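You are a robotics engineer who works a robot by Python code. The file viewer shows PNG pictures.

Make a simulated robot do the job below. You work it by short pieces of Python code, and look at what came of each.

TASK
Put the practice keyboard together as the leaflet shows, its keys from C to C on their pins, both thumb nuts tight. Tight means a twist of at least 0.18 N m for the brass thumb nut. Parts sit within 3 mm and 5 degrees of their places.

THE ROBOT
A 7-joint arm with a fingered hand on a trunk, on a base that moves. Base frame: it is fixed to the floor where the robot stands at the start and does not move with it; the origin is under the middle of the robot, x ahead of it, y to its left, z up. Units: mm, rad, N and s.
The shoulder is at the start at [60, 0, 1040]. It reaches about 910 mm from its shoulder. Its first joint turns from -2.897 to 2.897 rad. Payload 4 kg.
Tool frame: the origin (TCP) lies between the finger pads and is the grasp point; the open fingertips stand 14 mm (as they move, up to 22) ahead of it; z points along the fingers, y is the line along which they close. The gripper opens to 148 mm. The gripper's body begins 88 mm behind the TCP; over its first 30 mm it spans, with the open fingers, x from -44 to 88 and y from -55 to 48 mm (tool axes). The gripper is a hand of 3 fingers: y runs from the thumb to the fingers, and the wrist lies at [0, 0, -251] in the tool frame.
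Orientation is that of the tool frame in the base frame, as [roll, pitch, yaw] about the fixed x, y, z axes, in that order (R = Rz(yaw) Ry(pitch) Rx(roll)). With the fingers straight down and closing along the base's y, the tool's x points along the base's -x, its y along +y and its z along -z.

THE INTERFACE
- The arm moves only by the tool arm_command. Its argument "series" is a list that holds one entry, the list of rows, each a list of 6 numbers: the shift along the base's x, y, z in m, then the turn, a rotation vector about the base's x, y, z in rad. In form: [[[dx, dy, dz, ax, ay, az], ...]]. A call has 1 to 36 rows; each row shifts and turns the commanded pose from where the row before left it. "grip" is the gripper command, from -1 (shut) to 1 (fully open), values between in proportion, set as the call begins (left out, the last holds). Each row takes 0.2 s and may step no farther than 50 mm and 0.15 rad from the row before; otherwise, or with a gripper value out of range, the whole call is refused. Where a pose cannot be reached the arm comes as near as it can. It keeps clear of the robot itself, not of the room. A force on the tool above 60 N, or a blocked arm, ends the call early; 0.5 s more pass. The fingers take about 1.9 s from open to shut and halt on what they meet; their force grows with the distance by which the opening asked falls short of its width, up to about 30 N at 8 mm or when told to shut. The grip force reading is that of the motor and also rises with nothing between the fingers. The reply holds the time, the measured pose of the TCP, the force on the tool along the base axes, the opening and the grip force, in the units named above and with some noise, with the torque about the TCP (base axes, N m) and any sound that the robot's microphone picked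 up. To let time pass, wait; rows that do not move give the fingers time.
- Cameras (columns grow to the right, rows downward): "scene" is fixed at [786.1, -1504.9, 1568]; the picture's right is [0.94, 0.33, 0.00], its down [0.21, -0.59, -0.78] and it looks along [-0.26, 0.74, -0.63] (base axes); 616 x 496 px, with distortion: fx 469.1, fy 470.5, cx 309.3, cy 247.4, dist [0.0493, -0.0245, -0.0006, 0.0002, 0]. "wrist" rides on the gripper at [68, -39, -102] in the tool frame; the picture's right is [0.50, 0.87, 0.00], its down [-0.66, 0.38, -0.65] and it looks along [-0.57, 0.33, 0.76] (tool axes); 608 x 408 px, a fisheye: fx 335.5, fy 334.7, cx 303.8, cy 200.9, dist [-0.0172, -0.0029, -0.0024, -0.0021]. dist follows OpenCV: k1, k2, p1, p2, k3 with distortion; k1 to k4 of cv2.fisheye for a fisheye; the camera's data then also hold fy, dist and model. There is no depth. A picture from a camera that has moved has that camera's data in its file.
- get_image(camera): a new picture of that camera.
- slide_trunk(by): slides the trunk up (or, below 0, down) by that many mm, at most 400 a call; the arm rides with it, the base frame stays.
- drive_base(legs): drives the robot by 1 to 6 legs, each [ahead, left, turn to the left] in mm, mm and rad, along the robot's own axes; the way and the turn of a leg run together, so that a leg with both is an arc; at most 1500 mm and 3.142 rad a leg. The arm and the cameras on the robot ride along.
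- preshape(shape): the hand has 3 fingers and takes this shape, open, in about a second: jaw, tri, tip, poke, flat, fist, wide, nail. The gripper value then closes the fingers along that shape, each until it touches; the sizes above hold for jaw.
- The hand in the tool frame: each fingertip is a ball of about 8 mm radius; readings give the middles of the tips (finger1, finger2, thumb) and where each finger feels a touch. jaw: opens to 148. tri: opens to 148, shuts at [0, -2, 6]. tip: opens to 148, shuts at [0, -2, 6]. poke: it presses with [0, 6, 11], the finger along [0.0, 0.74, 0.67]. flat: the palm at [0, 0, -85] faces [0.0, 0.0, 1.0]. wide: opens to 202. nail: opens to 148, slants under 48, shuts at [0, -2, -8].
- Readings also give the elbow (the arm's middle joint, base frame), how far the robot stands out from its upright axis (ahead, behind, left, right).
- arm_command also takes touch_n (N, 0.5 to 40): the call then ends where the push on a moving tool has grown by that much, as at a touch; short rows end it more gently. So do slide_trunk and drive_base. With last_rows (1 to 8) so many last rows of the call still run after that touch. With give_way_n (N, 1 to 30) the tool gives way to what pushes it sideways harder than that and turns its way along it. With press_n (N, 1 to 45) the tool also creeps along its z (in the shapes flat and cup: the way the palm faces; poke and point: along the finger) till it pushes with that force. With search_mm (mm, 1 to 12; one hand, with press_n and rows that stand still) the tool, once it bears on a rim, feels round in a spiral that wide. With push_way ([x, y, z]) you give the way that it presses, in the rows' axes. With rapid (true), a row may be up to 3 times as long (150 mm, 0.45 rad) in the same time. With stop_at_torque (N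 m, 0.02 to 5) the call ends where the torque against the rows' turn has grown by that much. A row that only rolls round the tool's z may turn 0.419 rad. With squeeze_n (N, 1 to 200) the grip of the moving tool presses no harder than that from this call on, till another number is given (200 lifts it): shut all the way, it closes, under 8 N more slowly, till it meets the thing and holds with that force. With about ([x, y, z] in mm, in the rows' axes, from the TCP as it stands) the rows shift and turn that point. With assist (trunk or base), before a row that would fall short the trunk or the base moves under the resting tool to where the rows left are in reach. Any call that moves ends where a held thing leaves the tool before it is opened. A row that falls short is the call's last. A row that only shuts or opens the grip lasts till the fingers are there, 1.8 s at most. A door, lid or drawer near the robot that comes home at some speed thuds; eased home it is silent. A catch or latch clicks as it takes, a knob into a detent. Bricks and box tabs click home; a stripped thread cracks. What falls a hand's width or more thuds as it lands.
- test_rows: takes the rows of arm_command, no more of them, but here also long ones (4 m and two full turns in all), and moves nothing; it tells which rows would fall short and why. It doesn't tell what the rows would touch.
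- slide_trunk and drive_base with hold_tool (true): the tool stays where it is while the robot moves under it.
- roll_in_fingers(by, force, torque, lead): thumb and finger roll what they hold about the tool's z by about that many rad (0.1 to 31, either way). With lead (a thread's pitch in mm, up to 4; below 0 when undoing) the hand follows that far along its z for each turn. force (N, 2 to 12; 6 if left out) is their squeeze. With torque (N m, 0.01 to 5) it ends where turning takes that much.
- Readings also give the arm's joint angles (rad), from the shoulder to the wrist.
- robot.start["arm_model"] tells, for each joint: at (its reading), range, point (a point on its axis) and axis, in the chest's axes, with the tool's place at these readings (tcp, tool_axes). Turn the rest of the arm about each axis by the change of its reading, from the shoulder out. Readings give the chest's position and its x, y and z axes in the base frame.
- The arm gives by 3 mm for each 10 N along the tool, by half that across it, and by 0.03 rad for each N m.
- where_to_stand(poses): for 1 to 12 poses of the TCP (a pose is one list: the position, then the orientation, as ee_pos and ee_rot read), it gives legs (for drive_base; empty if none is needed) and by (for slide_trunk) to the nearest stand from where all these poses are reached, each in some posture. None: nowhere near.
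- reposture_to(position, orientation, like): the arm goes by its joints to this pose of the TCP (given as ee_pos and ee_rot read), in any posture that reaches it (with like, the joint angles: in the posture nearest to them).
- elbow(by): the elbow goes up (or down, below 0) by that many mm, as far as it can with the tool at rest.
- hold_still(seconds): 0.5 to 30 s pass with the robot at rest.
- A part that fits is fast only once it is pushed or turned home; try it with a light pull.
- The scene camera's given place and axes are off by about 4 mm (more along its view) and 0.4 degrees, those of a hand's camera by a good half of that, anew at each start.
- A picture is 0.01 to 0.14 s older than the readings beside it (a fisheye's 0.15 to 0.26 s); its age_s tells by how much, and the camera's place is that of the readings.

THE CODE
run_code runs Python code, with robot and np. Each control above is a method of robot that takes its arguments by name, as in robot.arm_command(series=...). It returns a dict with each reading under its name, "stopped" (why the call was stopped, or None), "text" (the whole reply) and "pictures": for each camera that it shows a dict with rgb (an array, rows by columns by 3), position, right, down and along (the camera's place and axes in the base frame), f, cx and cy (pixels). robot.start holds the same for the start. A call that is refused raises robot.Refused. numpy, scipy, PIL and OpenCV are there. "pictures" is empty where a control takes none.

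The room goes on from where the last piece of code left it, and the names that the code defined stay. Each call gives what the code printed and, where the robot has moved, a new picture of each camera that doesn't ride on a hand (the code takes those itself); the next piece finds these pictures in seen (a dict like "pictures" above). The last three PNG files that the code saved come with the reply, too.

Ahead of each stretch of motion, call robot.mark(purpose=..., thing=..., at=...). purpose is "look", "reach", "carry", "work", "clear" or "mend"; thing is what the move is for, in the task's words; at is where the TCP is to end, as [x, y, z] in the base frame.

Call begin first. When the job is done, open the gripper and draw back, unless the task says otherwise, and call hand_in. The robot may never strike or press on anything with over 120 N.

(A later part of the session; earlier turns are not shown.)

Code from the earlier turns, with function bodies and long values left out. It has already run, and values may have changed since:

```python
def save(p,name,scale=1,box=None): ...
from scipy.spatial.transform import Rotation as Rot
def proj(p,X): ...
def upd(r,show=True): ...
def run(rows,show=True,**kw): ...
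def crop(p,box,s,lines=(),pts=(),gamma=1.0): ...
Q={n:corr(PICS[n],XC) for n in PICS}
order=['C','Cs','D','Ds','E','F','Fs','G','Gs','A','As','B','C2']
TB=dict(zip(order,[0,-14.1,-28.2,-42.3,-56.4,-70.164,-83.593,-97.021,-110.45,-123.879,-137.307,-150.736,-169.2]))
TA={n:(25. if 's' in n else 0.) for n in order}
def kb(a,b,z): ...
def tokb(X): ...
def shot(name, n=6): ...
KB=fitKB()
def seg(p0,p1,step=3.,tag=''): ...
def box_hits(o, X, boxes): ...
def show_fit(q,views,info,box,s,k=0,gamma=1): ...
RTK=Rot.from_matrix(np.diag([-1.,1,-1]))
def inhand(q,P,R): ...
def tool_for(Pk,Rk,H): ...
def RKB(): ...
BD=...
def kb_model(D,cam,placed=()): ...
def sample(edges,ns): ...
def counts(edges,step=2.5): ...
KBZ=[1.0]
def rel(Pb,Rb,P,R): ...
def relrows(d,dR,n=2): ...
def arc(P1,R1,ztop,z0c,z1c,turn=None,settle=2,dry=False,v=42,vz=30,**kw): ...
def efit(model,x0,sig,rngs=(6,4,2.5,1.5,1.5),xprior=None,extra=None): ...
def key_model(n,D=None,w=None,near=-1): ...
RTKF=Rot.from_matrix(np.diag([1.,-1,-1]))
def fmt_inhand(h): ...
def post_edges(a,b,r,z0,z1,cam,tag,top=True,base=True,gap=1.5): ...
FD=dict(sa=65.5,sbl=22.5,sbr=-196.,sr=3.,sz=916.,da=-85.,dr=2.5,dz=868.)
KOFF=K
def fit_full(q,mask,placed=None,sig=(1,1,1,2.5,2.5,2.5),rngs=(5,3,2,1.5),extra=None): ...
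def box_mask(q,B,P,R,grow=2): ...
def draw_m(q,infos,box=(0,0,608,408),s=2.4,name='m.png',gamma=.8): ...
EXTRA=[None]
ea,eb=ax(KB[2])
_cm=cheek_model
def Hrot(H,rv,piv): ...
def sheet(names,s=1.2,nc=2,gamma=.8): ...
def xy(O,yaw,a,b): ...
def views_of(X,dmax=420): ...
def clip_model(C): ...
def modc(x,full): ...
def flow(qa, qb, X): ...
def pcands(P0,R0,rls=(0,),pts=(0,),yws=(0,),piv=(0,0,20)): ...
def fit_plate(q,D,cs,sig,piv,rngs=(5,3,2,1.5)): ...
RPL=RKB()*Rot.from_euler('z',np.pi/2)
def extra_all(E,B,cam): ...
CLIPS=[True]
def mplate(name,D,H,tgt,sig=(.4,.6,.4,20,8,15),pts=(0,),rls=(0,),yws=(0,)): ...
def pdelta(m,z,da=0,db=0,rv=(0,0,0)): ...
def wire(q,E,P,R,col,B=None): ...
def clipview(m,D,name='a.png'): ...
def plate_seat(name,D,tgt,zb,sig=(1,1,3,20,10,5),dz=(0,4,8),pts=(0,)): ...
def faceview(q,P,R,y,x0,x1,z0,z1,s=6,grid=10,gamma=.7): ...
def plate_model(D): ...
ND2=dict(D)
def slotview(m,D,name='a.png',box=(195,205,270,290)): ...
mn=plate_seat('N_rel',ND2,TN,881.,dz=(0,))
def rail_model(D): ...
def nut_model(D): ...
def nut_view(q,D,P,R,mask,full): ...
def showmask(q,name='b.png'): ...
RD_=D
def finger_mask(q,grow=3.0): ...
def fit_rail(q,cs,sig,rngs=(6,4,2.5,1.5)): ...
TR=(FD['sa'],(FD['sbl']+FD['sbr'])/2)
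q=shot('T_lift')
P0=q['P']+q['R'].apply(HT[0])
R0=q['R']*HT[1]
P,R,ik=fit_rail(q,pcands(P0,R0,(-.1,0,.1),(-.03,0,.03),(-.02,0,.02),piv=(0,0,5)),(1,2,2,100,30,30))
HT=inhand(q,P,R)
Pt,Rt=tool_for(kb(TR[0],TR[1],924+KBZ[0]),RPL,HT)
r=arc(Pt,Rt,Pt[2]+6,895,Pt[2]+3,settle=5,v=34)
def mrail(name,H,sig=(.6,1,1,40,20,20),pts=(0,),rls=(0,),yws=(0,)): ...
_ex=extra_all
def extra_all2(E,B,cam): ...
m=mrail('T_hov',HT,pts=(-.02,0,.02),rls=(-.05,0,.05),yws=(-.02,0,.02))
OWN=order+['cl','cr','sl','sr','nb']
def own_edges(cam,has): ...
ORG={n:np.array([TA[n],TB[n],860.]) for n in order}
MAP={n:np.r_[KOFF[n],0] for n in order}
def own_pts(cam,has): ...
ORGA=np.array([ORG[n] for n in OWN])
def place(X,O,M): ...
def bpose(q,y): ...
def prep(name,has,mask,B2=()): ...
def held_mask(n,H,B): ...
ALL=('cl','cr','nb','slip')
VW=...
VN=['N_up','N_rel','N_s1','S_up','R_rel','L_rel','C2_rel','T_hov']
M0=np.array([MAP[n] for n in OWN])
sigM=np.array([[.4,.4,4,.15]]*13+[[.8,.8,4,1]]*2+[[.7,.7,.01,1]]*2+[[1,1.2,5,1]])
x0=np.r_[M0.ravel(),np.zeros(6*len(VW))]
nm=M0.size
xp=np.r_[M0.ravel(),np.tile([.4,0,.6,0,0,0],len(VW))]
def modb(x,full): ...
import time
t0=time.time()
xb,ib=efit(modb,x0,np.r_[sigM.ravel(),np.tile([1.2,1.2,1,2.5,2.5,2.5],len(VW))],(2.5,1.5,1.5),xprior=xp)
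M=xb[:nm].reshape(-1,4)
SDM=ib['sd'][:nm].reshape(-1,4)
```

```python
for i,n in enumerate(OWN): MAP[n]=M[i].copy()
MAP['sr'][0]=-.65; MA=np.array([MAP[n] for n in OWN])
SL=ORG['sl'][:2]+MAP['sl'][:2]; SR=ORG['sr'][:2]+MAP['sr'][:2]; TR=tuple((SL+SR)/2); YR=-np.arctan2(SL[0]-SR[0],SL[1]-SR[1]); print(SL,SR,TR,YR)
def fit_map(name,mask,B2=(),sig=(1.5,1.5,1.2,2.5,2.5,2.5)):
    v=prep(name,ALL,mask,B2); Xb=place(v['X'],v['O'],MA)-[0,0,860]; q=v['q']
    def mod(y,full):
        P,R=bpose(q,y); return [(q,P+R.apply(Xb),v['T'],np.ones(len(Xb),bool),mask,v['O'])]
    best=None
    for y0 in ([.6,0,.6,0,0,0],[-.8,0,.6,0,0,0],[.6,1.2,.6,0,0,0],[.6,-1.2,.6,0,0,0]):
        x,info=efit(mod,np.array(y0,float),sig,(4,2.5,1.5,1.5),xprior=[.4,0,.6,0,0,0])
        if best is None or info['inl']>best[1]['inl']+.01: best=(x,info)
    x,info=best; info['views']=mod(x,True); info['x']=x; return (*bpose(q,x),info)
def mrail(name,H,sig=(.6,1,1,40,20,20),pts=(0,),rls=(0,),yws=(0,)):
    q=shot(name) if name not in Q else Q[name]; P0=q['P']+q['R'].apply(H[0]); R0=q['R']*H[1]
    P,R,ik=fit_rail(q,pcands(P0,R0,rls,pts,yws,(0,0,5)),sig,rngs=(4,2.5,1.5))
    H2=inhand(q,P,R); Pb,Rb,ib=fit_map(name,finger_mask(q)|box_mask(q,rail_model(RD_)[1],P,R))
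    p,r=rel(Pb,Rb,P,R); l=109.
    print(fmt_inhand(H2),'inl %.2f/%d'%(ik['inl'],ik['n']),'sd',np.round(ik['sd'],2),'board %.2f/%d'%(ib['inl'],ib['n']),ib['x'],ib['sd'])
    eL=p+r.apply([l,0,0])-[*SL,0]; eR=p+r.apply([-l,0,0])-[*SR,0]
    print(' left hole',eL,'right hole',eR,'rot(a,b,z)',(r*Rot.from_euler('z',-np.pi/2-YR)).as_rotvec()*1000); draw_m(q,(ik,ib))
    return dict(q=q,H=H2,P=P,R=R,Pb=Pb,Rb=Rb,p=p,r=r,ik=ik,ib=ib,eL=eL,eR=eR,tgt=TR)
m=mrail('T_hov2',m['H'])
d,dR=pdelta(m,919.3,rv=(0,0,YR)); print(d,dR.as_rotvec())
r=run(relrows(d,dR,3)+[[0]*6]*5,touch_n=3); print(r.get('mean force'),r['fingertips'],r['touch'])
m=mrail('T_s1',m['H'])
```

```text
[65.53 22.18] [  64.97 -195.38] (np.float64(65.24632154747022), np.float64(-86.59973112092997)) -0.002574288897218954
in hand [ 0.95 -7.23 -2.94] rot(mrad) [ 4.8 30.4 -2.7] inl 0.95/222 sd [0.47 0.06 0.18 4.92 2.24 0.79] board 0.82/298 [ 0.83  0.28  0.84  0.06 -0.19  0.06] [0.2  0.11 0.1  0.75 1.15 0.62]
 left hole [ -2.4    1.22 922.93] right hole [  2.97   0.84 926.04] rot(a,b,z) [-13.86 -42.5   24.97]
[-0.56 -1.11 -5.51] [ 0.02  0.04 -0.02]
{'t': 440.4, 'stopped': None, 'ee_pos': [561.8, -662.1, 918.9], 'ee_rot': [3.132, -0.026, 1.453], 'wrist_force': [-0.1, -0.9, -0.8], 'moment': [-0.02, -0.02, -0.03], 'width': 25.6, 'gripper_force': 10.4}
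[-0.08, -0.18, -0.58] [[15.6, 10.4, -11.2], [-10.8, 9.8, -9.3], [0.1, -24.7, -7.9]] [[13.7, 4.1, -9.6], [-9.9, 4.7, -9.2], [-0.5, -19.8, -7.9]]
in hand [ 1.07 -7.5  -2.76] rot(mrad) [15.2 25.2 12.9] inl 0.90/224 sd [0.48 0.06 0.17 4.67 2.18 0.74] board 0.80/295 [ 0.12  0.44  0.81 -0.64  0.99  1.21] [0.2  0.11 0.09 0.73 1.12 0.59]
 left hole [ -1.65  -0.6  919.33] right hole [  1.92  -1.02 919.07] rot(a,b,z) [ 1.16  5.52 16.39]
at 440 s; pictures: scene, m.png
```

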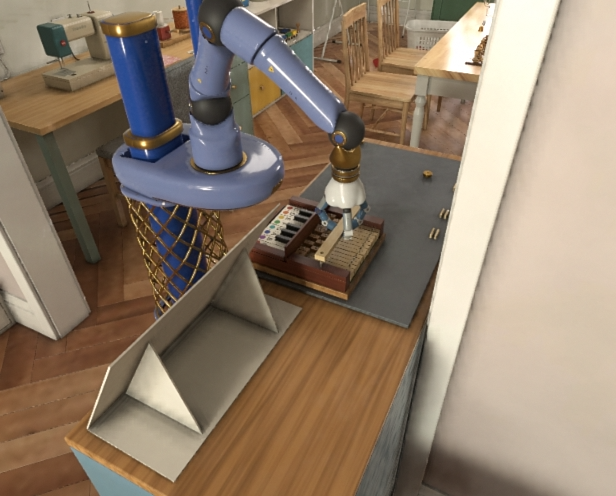

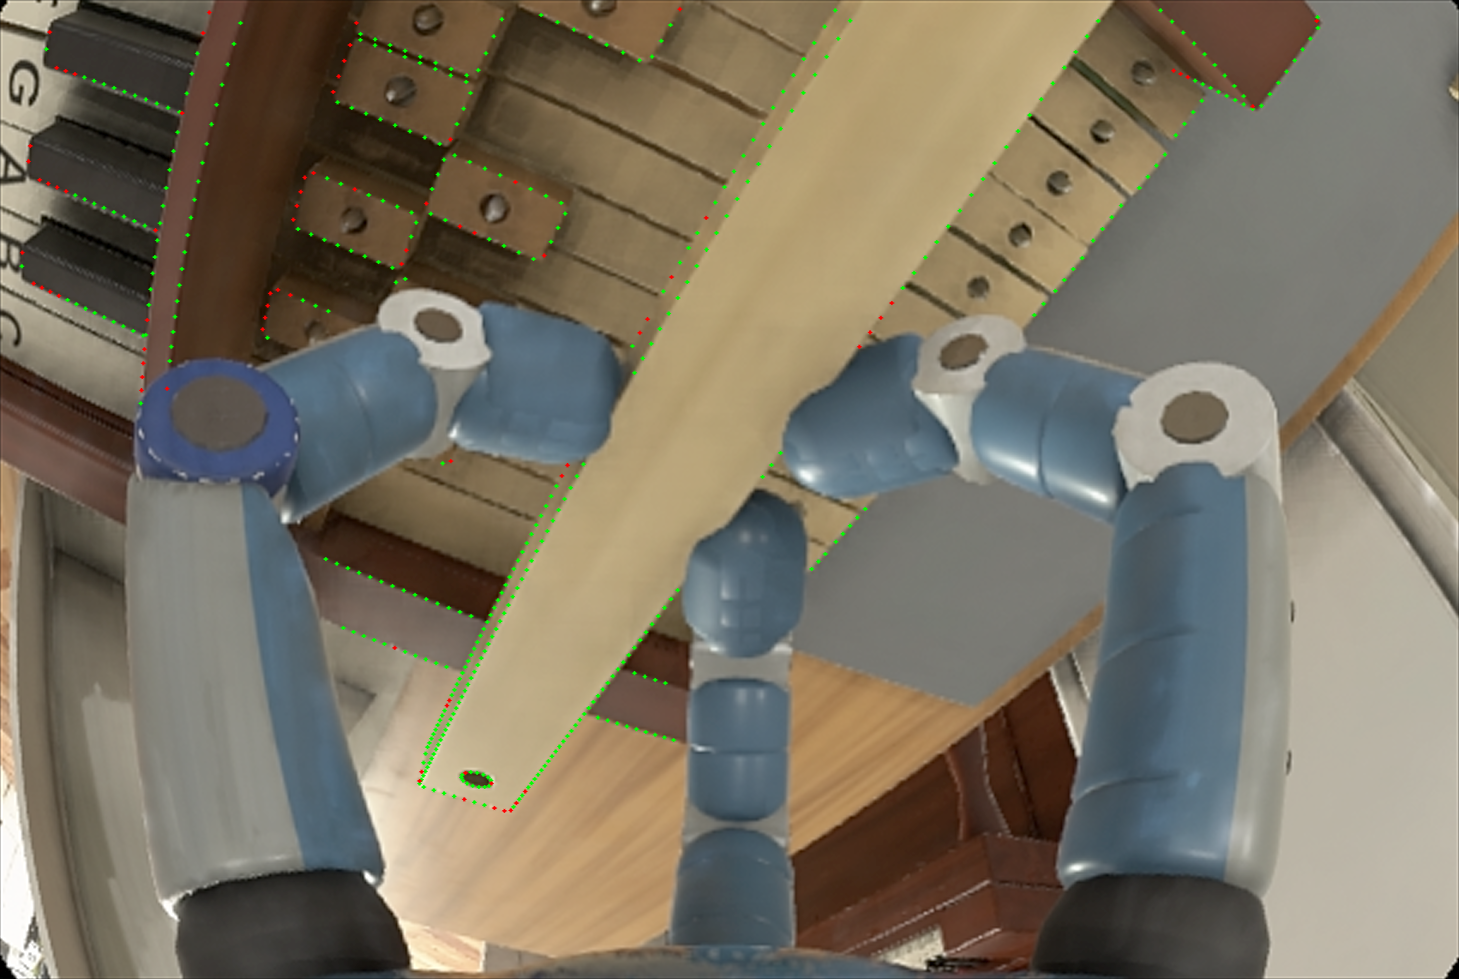

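```python
r=upd(robot.hold_still(seconds=1.0),True); print(r['fingertips'],r['touch'])
m=mrail('T_s1b',m['H'])
```

```text
{'t': 441.4, 'stopped': None, 'ee_pos': [561.8, -662.1, 918.9], 'ee_rot': [3.132, -0.026, 1.453], 'wrist_force': [-0.1, -0.2, -1.0], 'moment': [0.02, -0.01, 0.01], 'width': 25.8, 'gripper_force': 10.0}
[[15.6, 10.4, -11.2], [-10.8, 9.8, -9.3], [0.1, -24.7, -7.9]] [[13.6, 4.1, -8.2], [-9.2, 4.5, -9.0], [0.8, -20.7, -7.6]]
in hand [ 1.08 -7.67 -2.98] rot(mrad) [26.4 25.3  5.7] inl 0.94/225 sd [0.49 0.06 0.17 4.64 2.25 0.78] board 0.82/295 [ 0.18  0.47  0.8  -0.74  1.02  1.26] [0.2  0.11 0.09 0.73 1.13 0.6 ]
 left hole [ -1.06  -0.61 919.56] right hole [  0.98  -1.06 919.27] rot(a,b,z) [ 1.32 16.79  9.37]
at 441 s; pictures: scene, m.png
```

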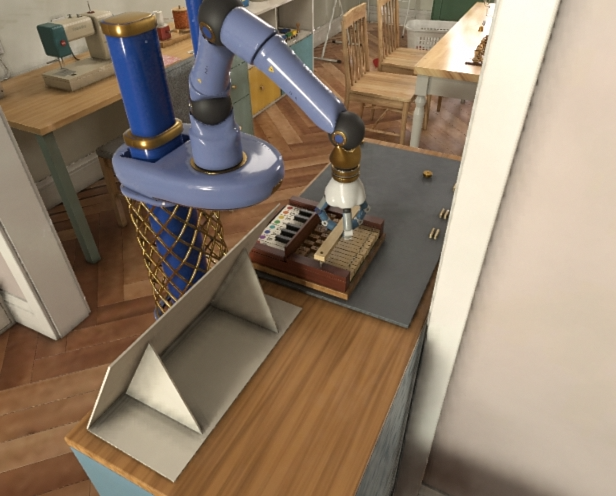

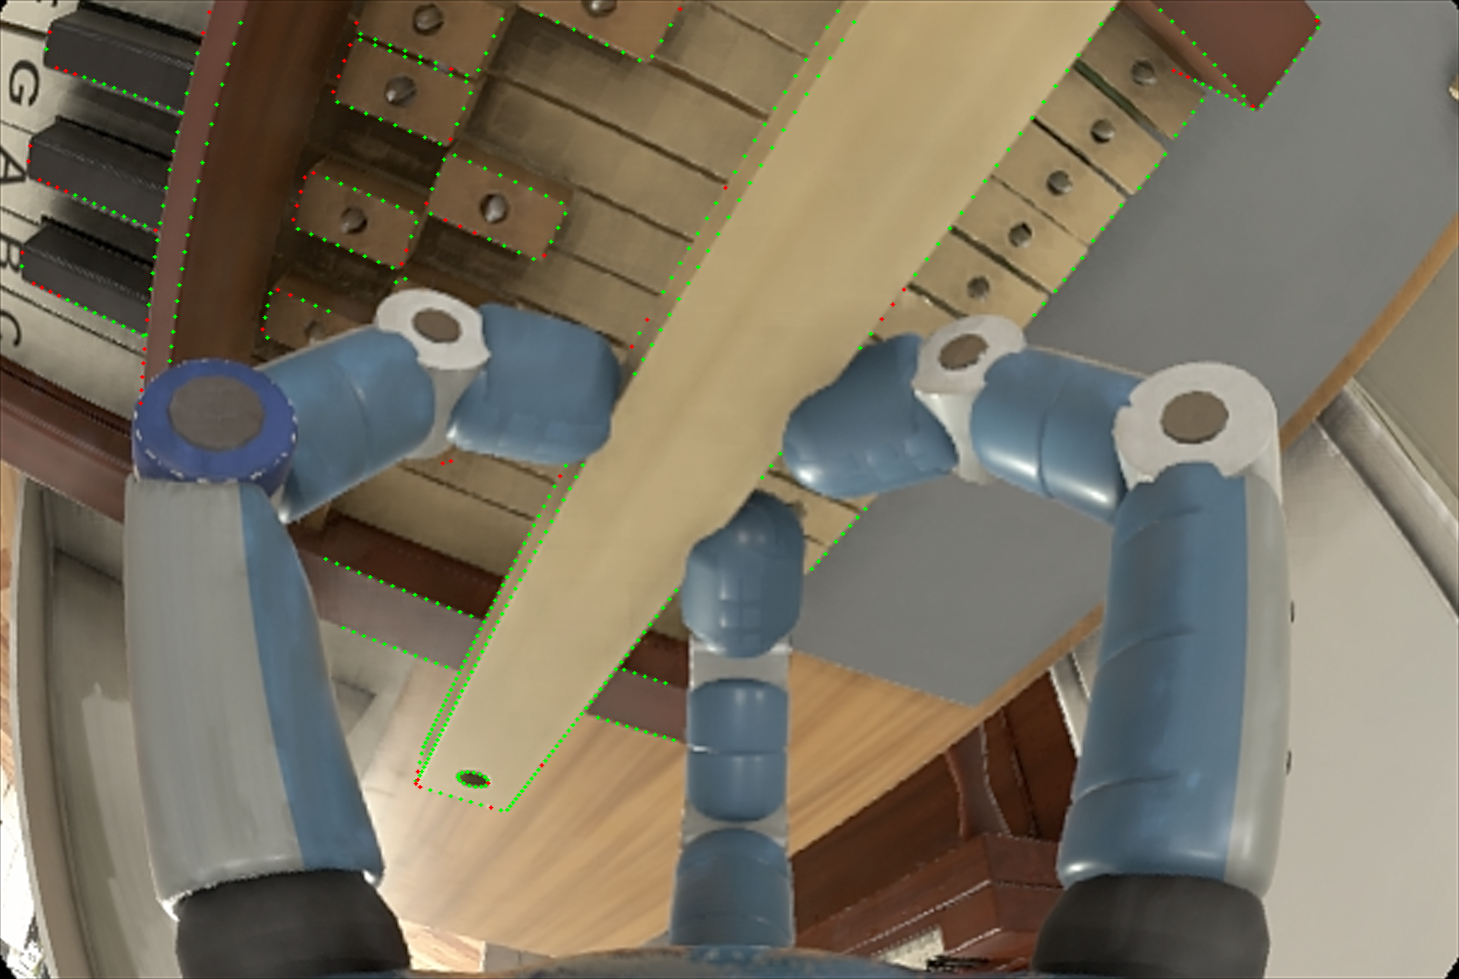

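```python
H=m['H']
for k in range(5):
    r=upd(robot.hold_still(seconds=.5),False); q=shot('tmp',2); P,R,ik=fit_rail(q,[(q['P']+q['R'].apply(H[0]),q['R']*H[1])],(.6,1,1,40,20,20),rngs=(5,2.5,1.5))
    print(r['t'],r['width'],r['gripper_force'],r['fingertips'],fmt_inhand(inhand(q,P,R)),'%.2f'%ik['inl'])
```

```text
441.9 25.8 10.3 [[15.6, 10.4, -11.2], [-10.8, 9.8, -9.3], [0.1, -24.7, -7.9]] in hand [ 1.12 -7.68 -3.02] rot(mrad) [26.3 25.1  5.8] 0.92
442.4 26.4 10.5 [[15.8, 9.9, -11.2], [-10.8, 9.8, -9.3], [0.1, -24.7, -7.9]] in hand [ 1.22 -7.8  -3.21] rot(mrad) [20.9  7.3 16.8] 0.92
442.9 26.4 10.0 [[15.8, 9.9, -11.2], [-10.8, 9.8, -9.3], [0.1, -24.7, -7.9]] in hand [ 1.34 -7.8  -3.27] rot(mrad) [19.   7.4 17.3] 0.93
443.4 26.1 9.7 [[15.8, 9.9, -11.2], [-10.8, 9.8, -9.3], [0.1, -24.7, -7.9]] in hand [ 1.2  -7.91 -2.97] rot(mrad) [34.  12.3  9.9] 0.93
444.0 26.1 10.2 [[15.8, 9.9, -11.2], [-10.8, 9.8, -9.3], [0.1, -24.7, -7.9]] in hand [ 1.09 -7.96 -2.85] rot(mrad) [38.2 14.4  5.7] 0.91
at 444 s; pictures: scene
```

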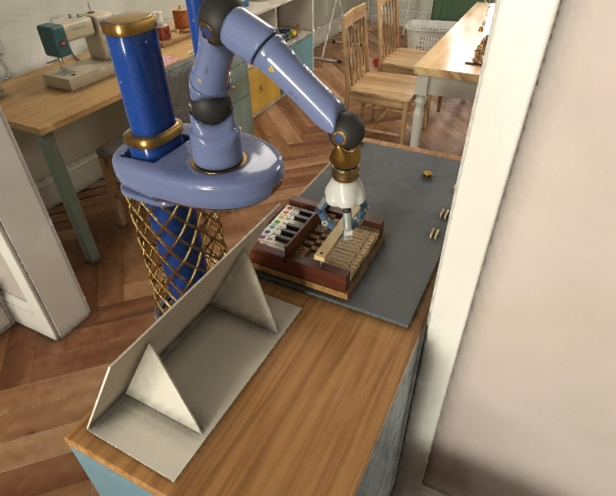

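```python
m=mrail('T_s1c',inhand(q,P,R))
ref=RTK if m['H'][1].apply([1,0,0])[0]<0 else RTKF
HM_=(np.array([1.15,-7.85,-2.95]),ref*Rot.from_rotvec([.030,.014,.009]))
mp=dict(m); mp['H']=HM_
d,dR=pdelta(mp,918.8,rv=(0,0,YR)); print(d,dR.as_rotvec()); d[:2]*=.7
r=run(relrows(d,dR,2)+[[0]*6]*3,touch_n=3); print(r.get('mean force'),r['fingertips'],r['touch'])
m=mrail('T_s2',m['H'])
```

```text
in hand [ 1.03 -7.96 -2.85] rot(mrad) [38.2 14.3  5.8] inl 0.91/222 sd [0.48 0.07 0.17 4.95 2.2  0.83] board 0.82/296 [ 0.19  0.46  0.81 -0.67  1.08  1.3 ] [0.2  0.11 0.09 0.72 1.12 0.6 ]
 left hole [ -1.37  -0.66 920.62] right hole [  0.69  -1.09 917.94] rot(a,b,z) [12.27 28.56  9.62]
[ 0.34  0.59 -0.41] [-0.01 -0.02 -0.01]
{'t': 445.1, 'stopped': None, 'ee_pos': [562.1, -662.3, 918.0], 'ee_rot': [3.112, -0.02, 1.435], 'wrist_force': [-1.1, 0.1, -1.4], 'moment': [0.02, 0.0, 0.0], 'width': 26.0, 'gripper_force': 9.9}
[0.27, 0.13, -0.56] [[15.3, 9.8, -9.7], [-10.8, 9.8, -9.3], [0.1, -24.7, -7.9]] [[14.8, 3.7, -9.0], [-12.1, 4.0, -9.0], [0.4, -20.4, -8.2]]
in hand [ 1.06 -7.97 -2.86] rot(mrad) [39.7 14.6  5.8] inl 0.92/223 sd [0.48 0.06 0.17 4.6  2.11 0.79] board 0.82/288 [ 0.33 -0.43  0.77 -1.09  1.5   1.1 ] [0.21 0.11 0.09 0.74 1.18 0.63]
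 left hole [  0.48   0.13 919.13] right hole [ -1.42  -0.3  917.72] rot(a,b,z) [ 6.51  8.94 -8.65]
at 445 s; pictures: scene, m.png
```

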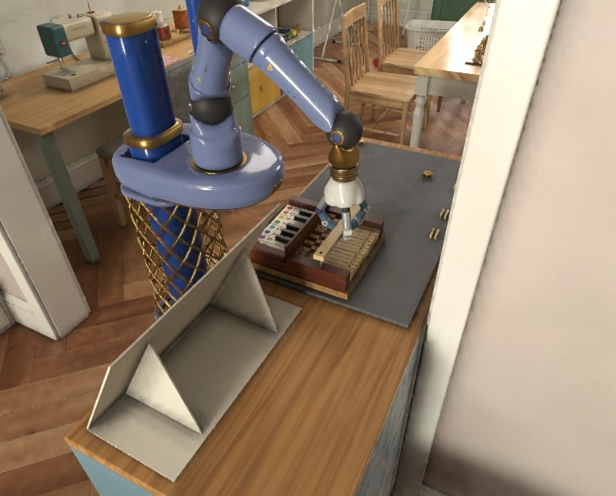

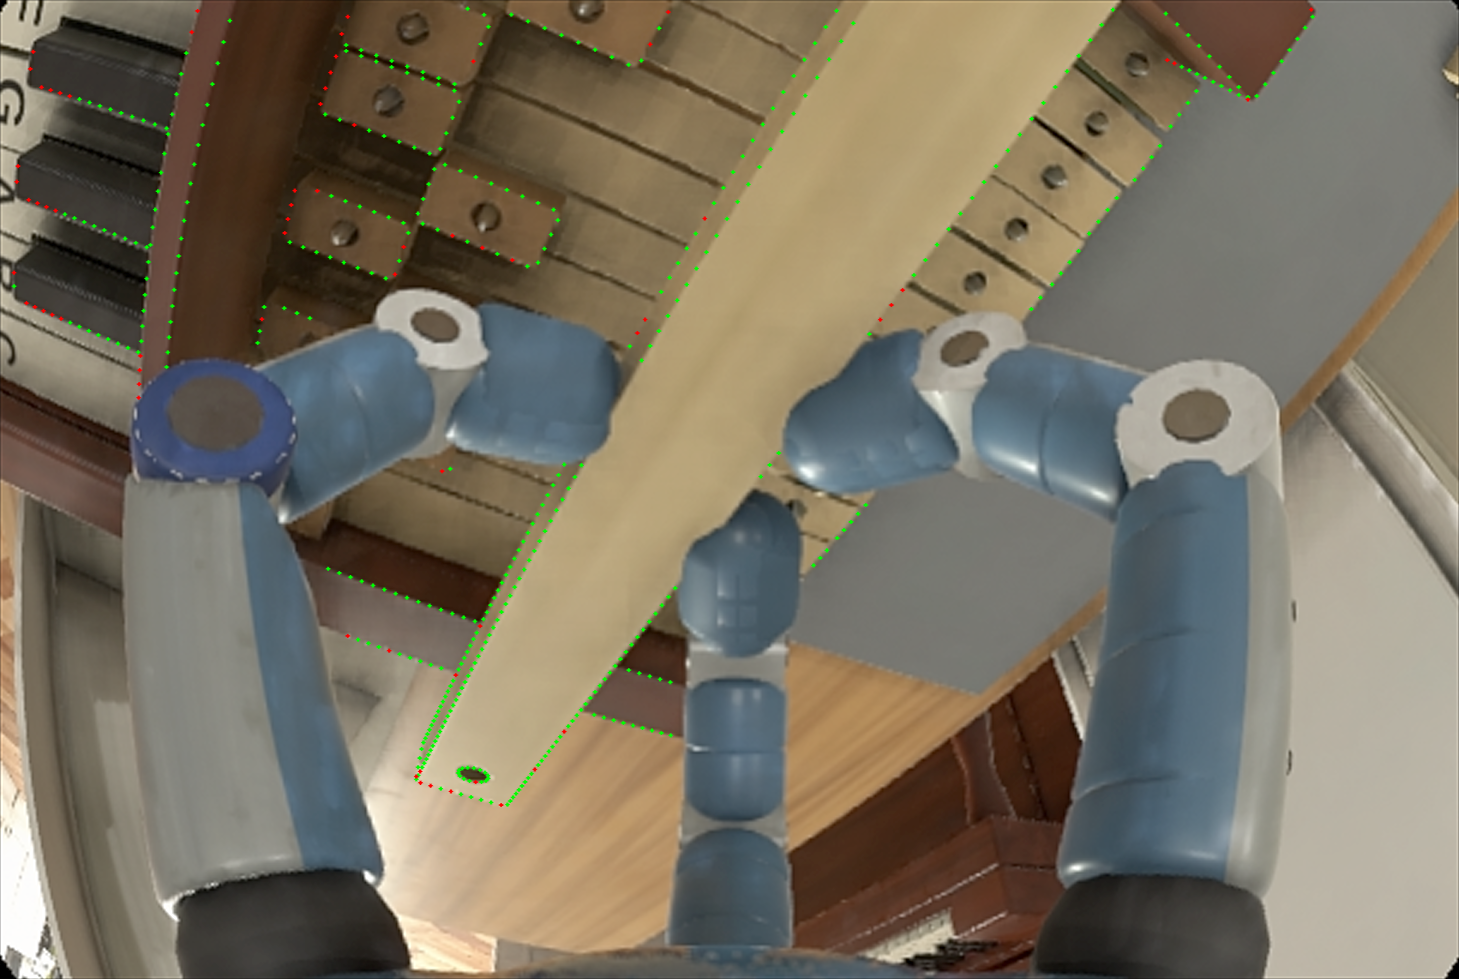

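```python
d=0.35*np.r_[ea[:2],0]+[0,0,-.4]; dR=Rot.from_rotvec(np.r_[-.004*ea[:2],.005])
r=run(relrows(d,dR,1)+[[0]*6]*2+relrows([0,0,-6],Rot.identity(),3)+[[0]*6]*4,touch_n=2.5); print(r.get('mean force'),r['fingertips'],r['touch'])
m=mrail('T_s3',m['H'],pts=(-.04,-.02,0,.02,.04))
```

```text
{'t': 447.3, 'stopped': None, 'ee_pos': [563.8, -662.9, 910.0], 'ee_rot': [3.109, -0.015, 1.442], 'wrist_force': [-0.6, 0.2, -0.1], 'moment': [-0.02, -0.02, 0.03], 'width': 26.0, 'gripper_force': 10.0}
[0.4, 0.18, -0.36] [[15.3, 9.8, -9.7], [-10.5, 8.5, -10.6], [0.1, -24.7, -7.9]] [[14.3, 4.5, -9.2], [-10.8, 3.6, -7.7], [0.1, -20.0, -7.0]]
in hand [ 1.14 -7.99 -2.99] rot(mrad) [33.2 27.2  6. ] inl 0.97/218 sd [0.48 0.06 0.16 4.47 2.18 0.79] board 0.80/287 [ 0.58 -0.31 -0.1  -0.25  1.64  0.64] [0.2  0.1  0.08 0.69 1.17 0.61]
 left hole [  0.46  -0.15 910.57] right hole [  0.51  -0.58 913.53] rot(a,b,z) [-13.6   -1.32   0.22]
at 447 s; pictures: scene, m.png
```

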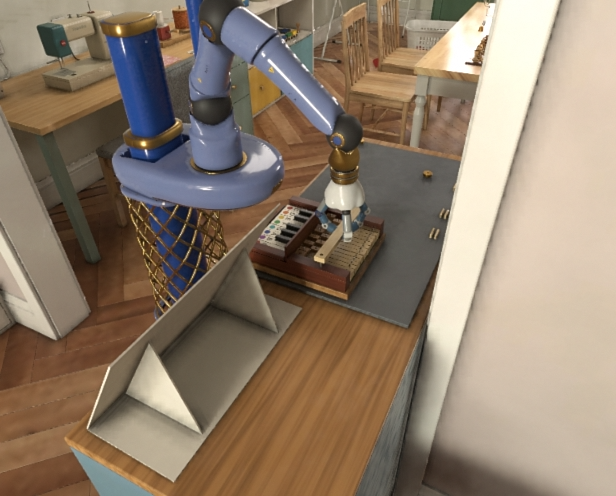

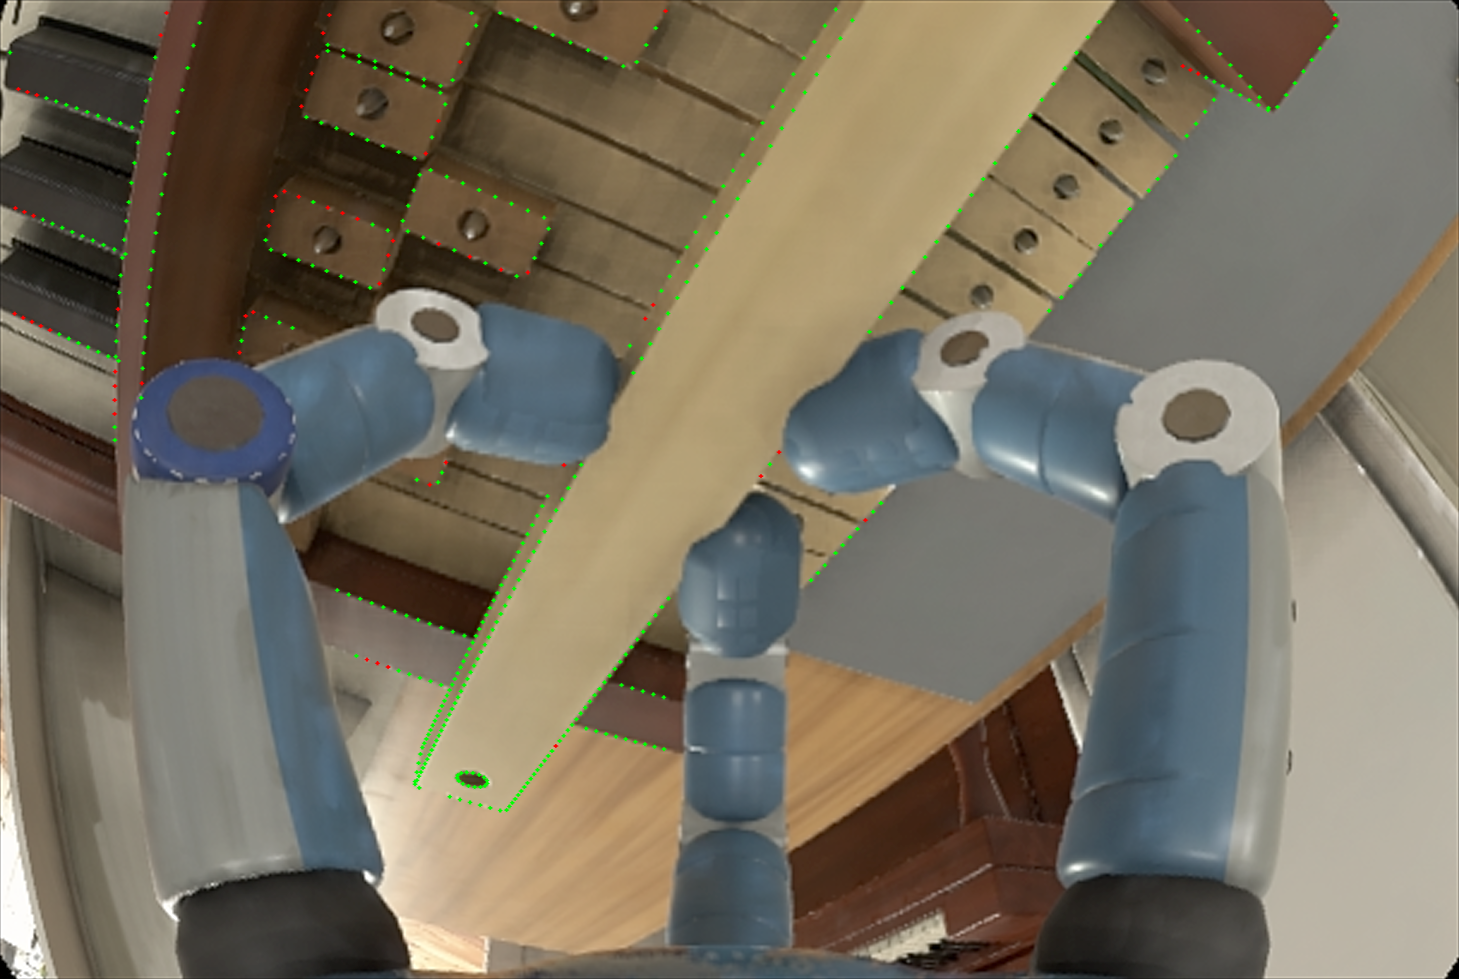

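```python
d,dR=pdelta(m,909.5,rv=(-.004,0,YR)); print(d,dR.as_rotvec()); d[:2]*=.6
r=run(relrows(d,dR,1)+relrows([0,0,-6],Rot.identity(),3)+[[0]*6]*4,touch_n=2.5); print(r.get('mean force'),r['fingertips'],r['touch'])
m=mrail('T_s4',m['H'],pts=(-.04,-.02,0,.02,.04))
def holeview(m,name='a.png'):
    q=m['q']; Pb0=m['Pb']-m['Rb'].apply([0,0,860]); t=np.linspace(0,2*np.pi,40); c=np.c_[np.cos(t),np.sin(t),0*t]
    L=[(proj(q,m['P']+m['R'].apply(c*3.7+[-109,0,RD_['h']])),(0,255,0))]+[(proj(q,Pb0+m['Rb'].apply(c*rr+[*SR,z])),(0,255,255)) for rr,z in((2.45,916.7),(3,915.9))]
    u=L[0][0].mean(0); bx=(int(u[0])-22,int(u[1])-20,int(u[0])+22,int(u[1])+30); save(np.hstack([crop(q,bx,15,gamma=.8),crop(q,bx,15,lines=L,gamma=.8)]),name)
holeview(m)
```

```text
[-0.44  0.45 -2.57] [ 0.01  0.   -0.  ]
{'t': 449.6, 'stopped': "stopped in row 8: the force on the tool changed by as much as was asked; the commanded pose now lies on the row's line, as far along as the tool got", 'ee_pos': [562.6, -663.0, 903.0], 'ee_rot': [3.113, -0.022, 1.443], 'wrist_force': [-0.3, -3.4, 0.4], 'moment': [-0.01, 0.04, -0.01], 'width': 26.0, 'gripper_force': 10.3}
STOPPED stopped in row 8: the force on the tool changed by as much as was asked; the commanded pose now lies on the row's line, as far along as the tool got
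[-0.33, -2.29, 0.28] [[14.7, 10.6, -10.6], [-10.5, 8.5, -10.6], [0.1, -24.7, -7.9]] [[14.5, 3.9, -8.3], [-11.7, 4.1, -7.9], [0.2, -20.0, -8.5]]
in hand [ 1.19 -8.1  -3.14] rot(mrad) [34.9 22.9  2.6] inl 0.95/225 sd [0.48 0.05 0.15 4.13 2.05 0.76] board 0.81/291 [ 0.43  0.16  0.6  -0.07  0.97  0.78] [0.18 0.09 0.08 0.69 1.09 0.57]
 left hole [  0.12   0.42 903.89] right hole [ -0.49  -0.03 904.07] rot(a,b,z) [-0.78  4.73 -2.78]
at 450 s; pictures: scene, m.png, a.png
```

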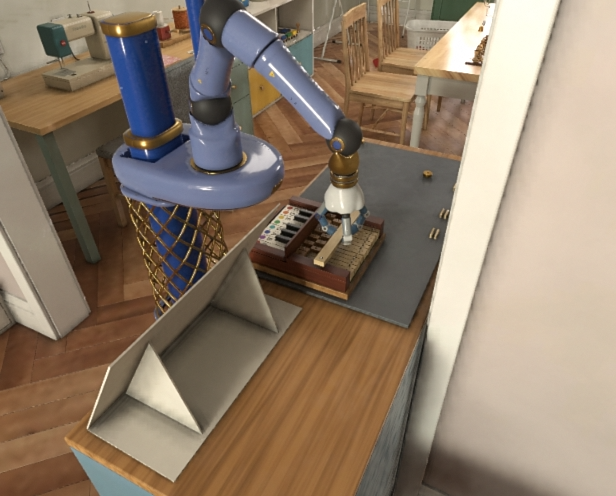

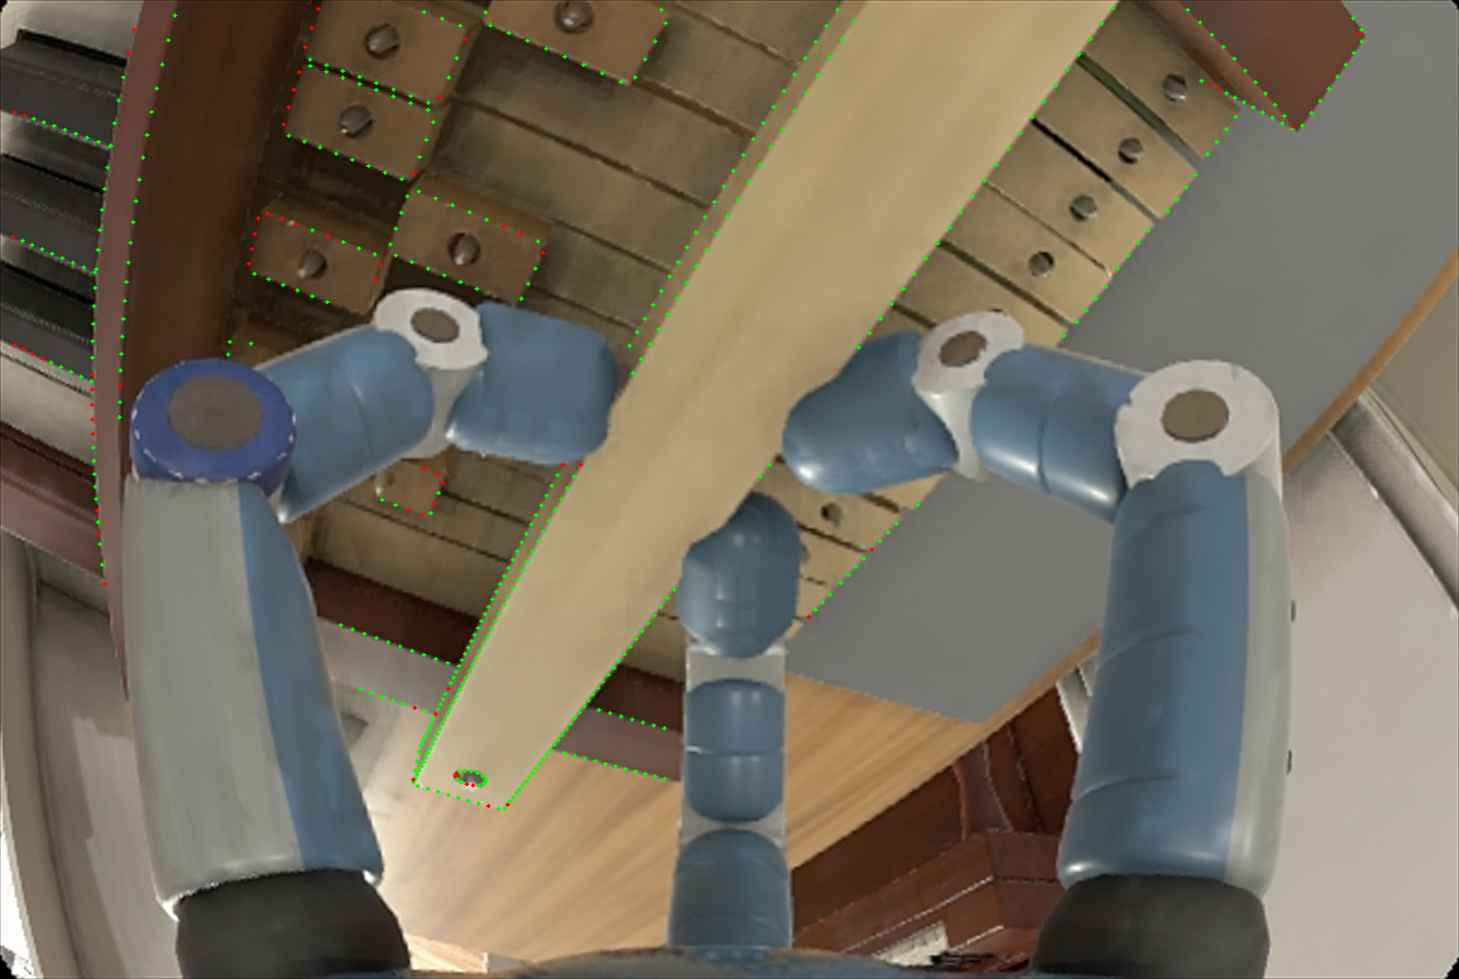

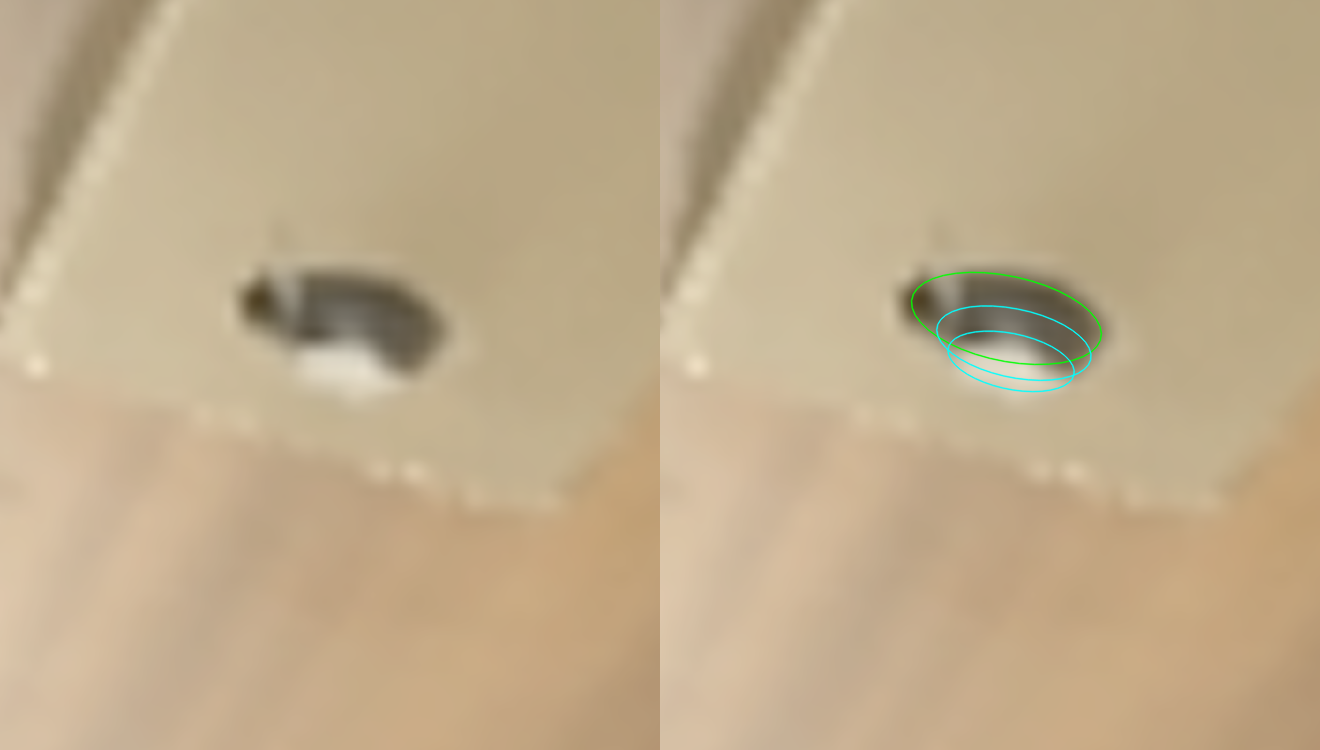

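```python
d=0.2*np.r_[ea[:2],0]-1.2*np.r_[eb[:2],0]+[0,0,-.5]; dR=Rot.from_rotvec([0,0,.002])
r=run(relrows(d,dR,2)+[[0]*6]*5); print(r.get('mean force'))
m=mrail('T_s5',m['H'],pts=(-.02,0,.02)); holeview(m)
```

```text
{'t': 451.1, 'stopped': None, 'ee_pos': [561.7, -663.0, 902.4], 'ee_rot': [3.112, -0.02, 1.443], 'wrist_force': [0.2, 0.6, 0.1], 'moment': [0.02, -0.01, -0.02], 'width': 26.0, 'gripper_force': 10.3}
[-0.1, -0.02, -0.31]
in hand [ 1.22 -8.12 -3.07] rot(mrad) [33.  31.6  2.4] inl 0.96/225 sd [0.49 0.05 0.16 4.24 2.16 0.78] board 0.81/288 [-0.14 -0.46  0.3  -1.92  1.28  1.31] [0.18 0.09 0.08 0.69 1.1  0.56]
 left hole [  0.07  -0.85 902.83] right hole [ -0.7   -1.28 905.07] rot(a,b,z) [-10.27   2.08  -3.51]
at 451 s; pictures: scene, m.png, a.png
```

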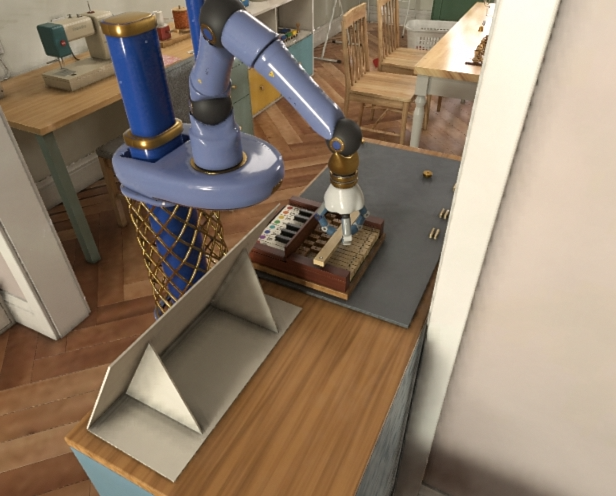

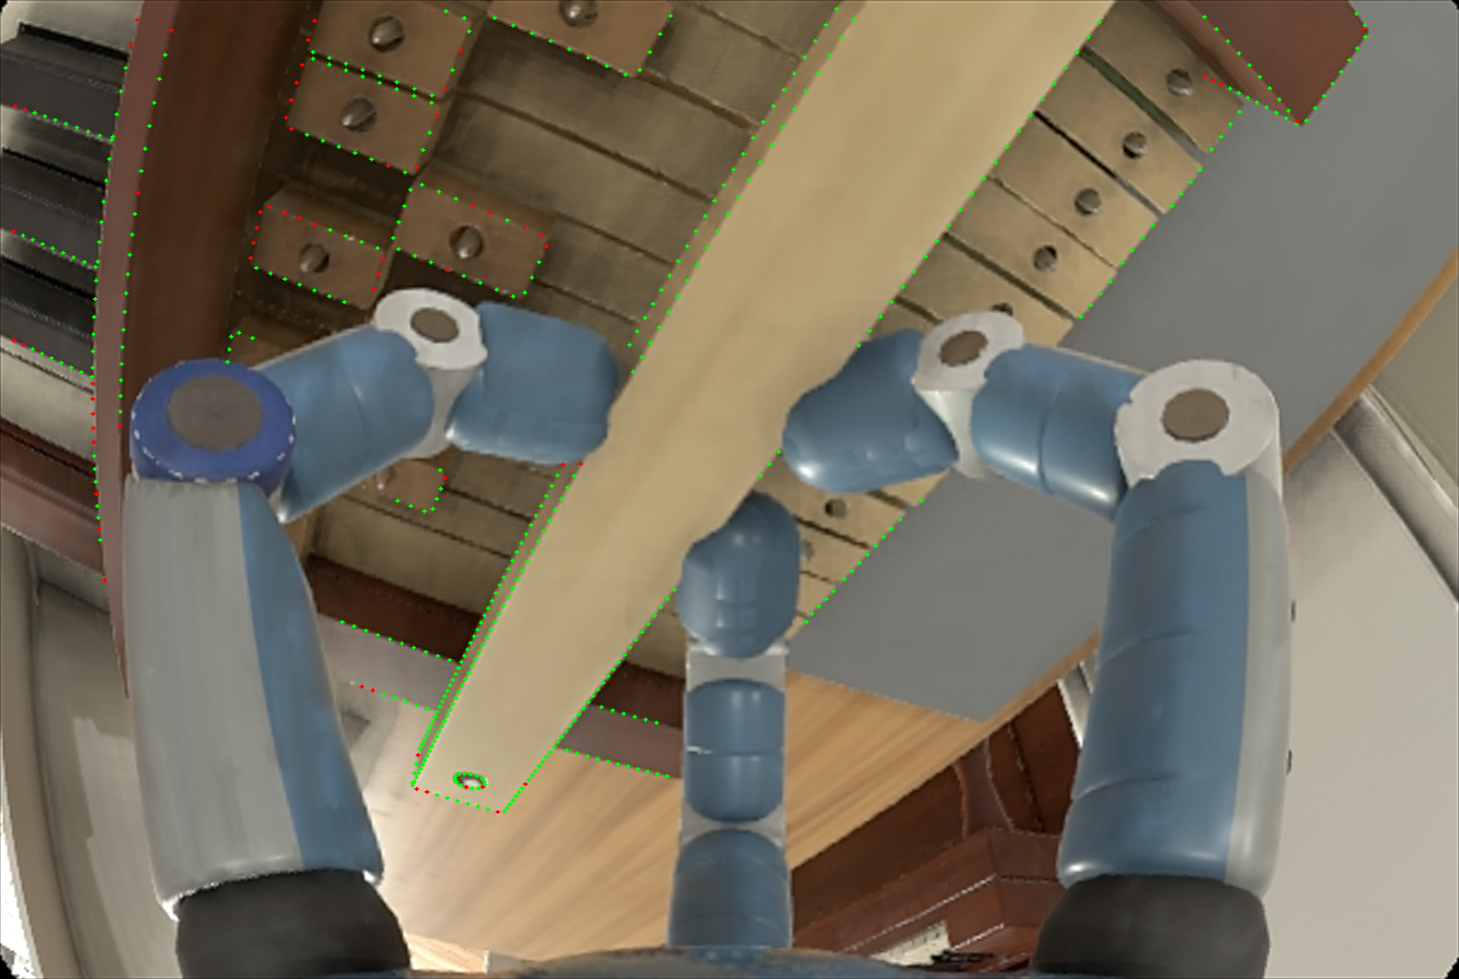

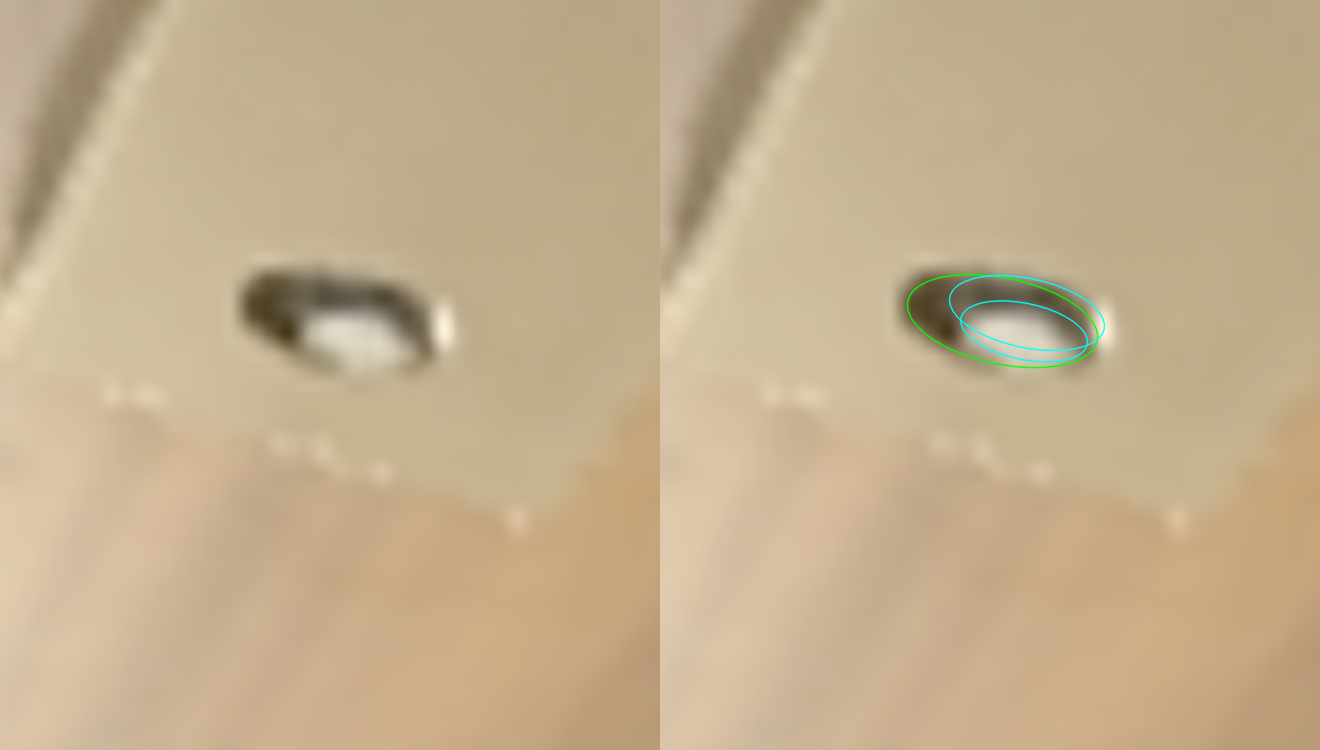

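```python
d=0.3*np.r_[ea[:2],0]+[0,0,-1]; dR=Rot.from_rotvec(np.r_[.006*ea[:2],.001])
r=run(relrows(d,dR,1)+relrows([0,0,-5],Rot.identity(),3)+[[0]*6]*4,touch_n=2.5); print(r.get('mean force'))
m=mrail('T_s6',m['H'],pts=(-.04,-.02,0,.02,.04)); holeview(m)
```

```text
{'t': 452.8, 'stopped': "stopped in row 6: the force on the tool changed by as much as was asked; the commanded pose now lies on the row's line, as far along as the tool got", 'ee_pos': [563.4, -663.9, 896.6], 'ee_rot': [3.111, -0.021, 1.443], 'wrist_force': [0.5, -0.4, 1.8], 'moment': [0.06, 0.02, 0.03], 'width': 26.3, 'gripper_force': 10.2}
STOPPED stopped in row 6: the force on the tool changed by as much as was asked; the commanded pose now lies on the row's line, as far along as the tool got
[0.02, -0.7, 0.91]
in hand [ 1.49 -8.22 -3.41] rot(mrad) [ 41.1 -12.5   5.3] inl 0.95/222 sd [0.47 0.05 0.14 4.02 1.91 0.75] board 0.76/306 [ 0.14 -1.18  1.14 -1.09 -0.34  1.25] [0.18 0.09 0.07 0.67 1.08 0.53]
 left hole [  0.42  -0.37 901.96] right hole [  0.37  -0.68 894.28] rot(a,b,z) [35.27 11.74 -0.02]
at 453 s; pictures: scene, m.png, a.png
```

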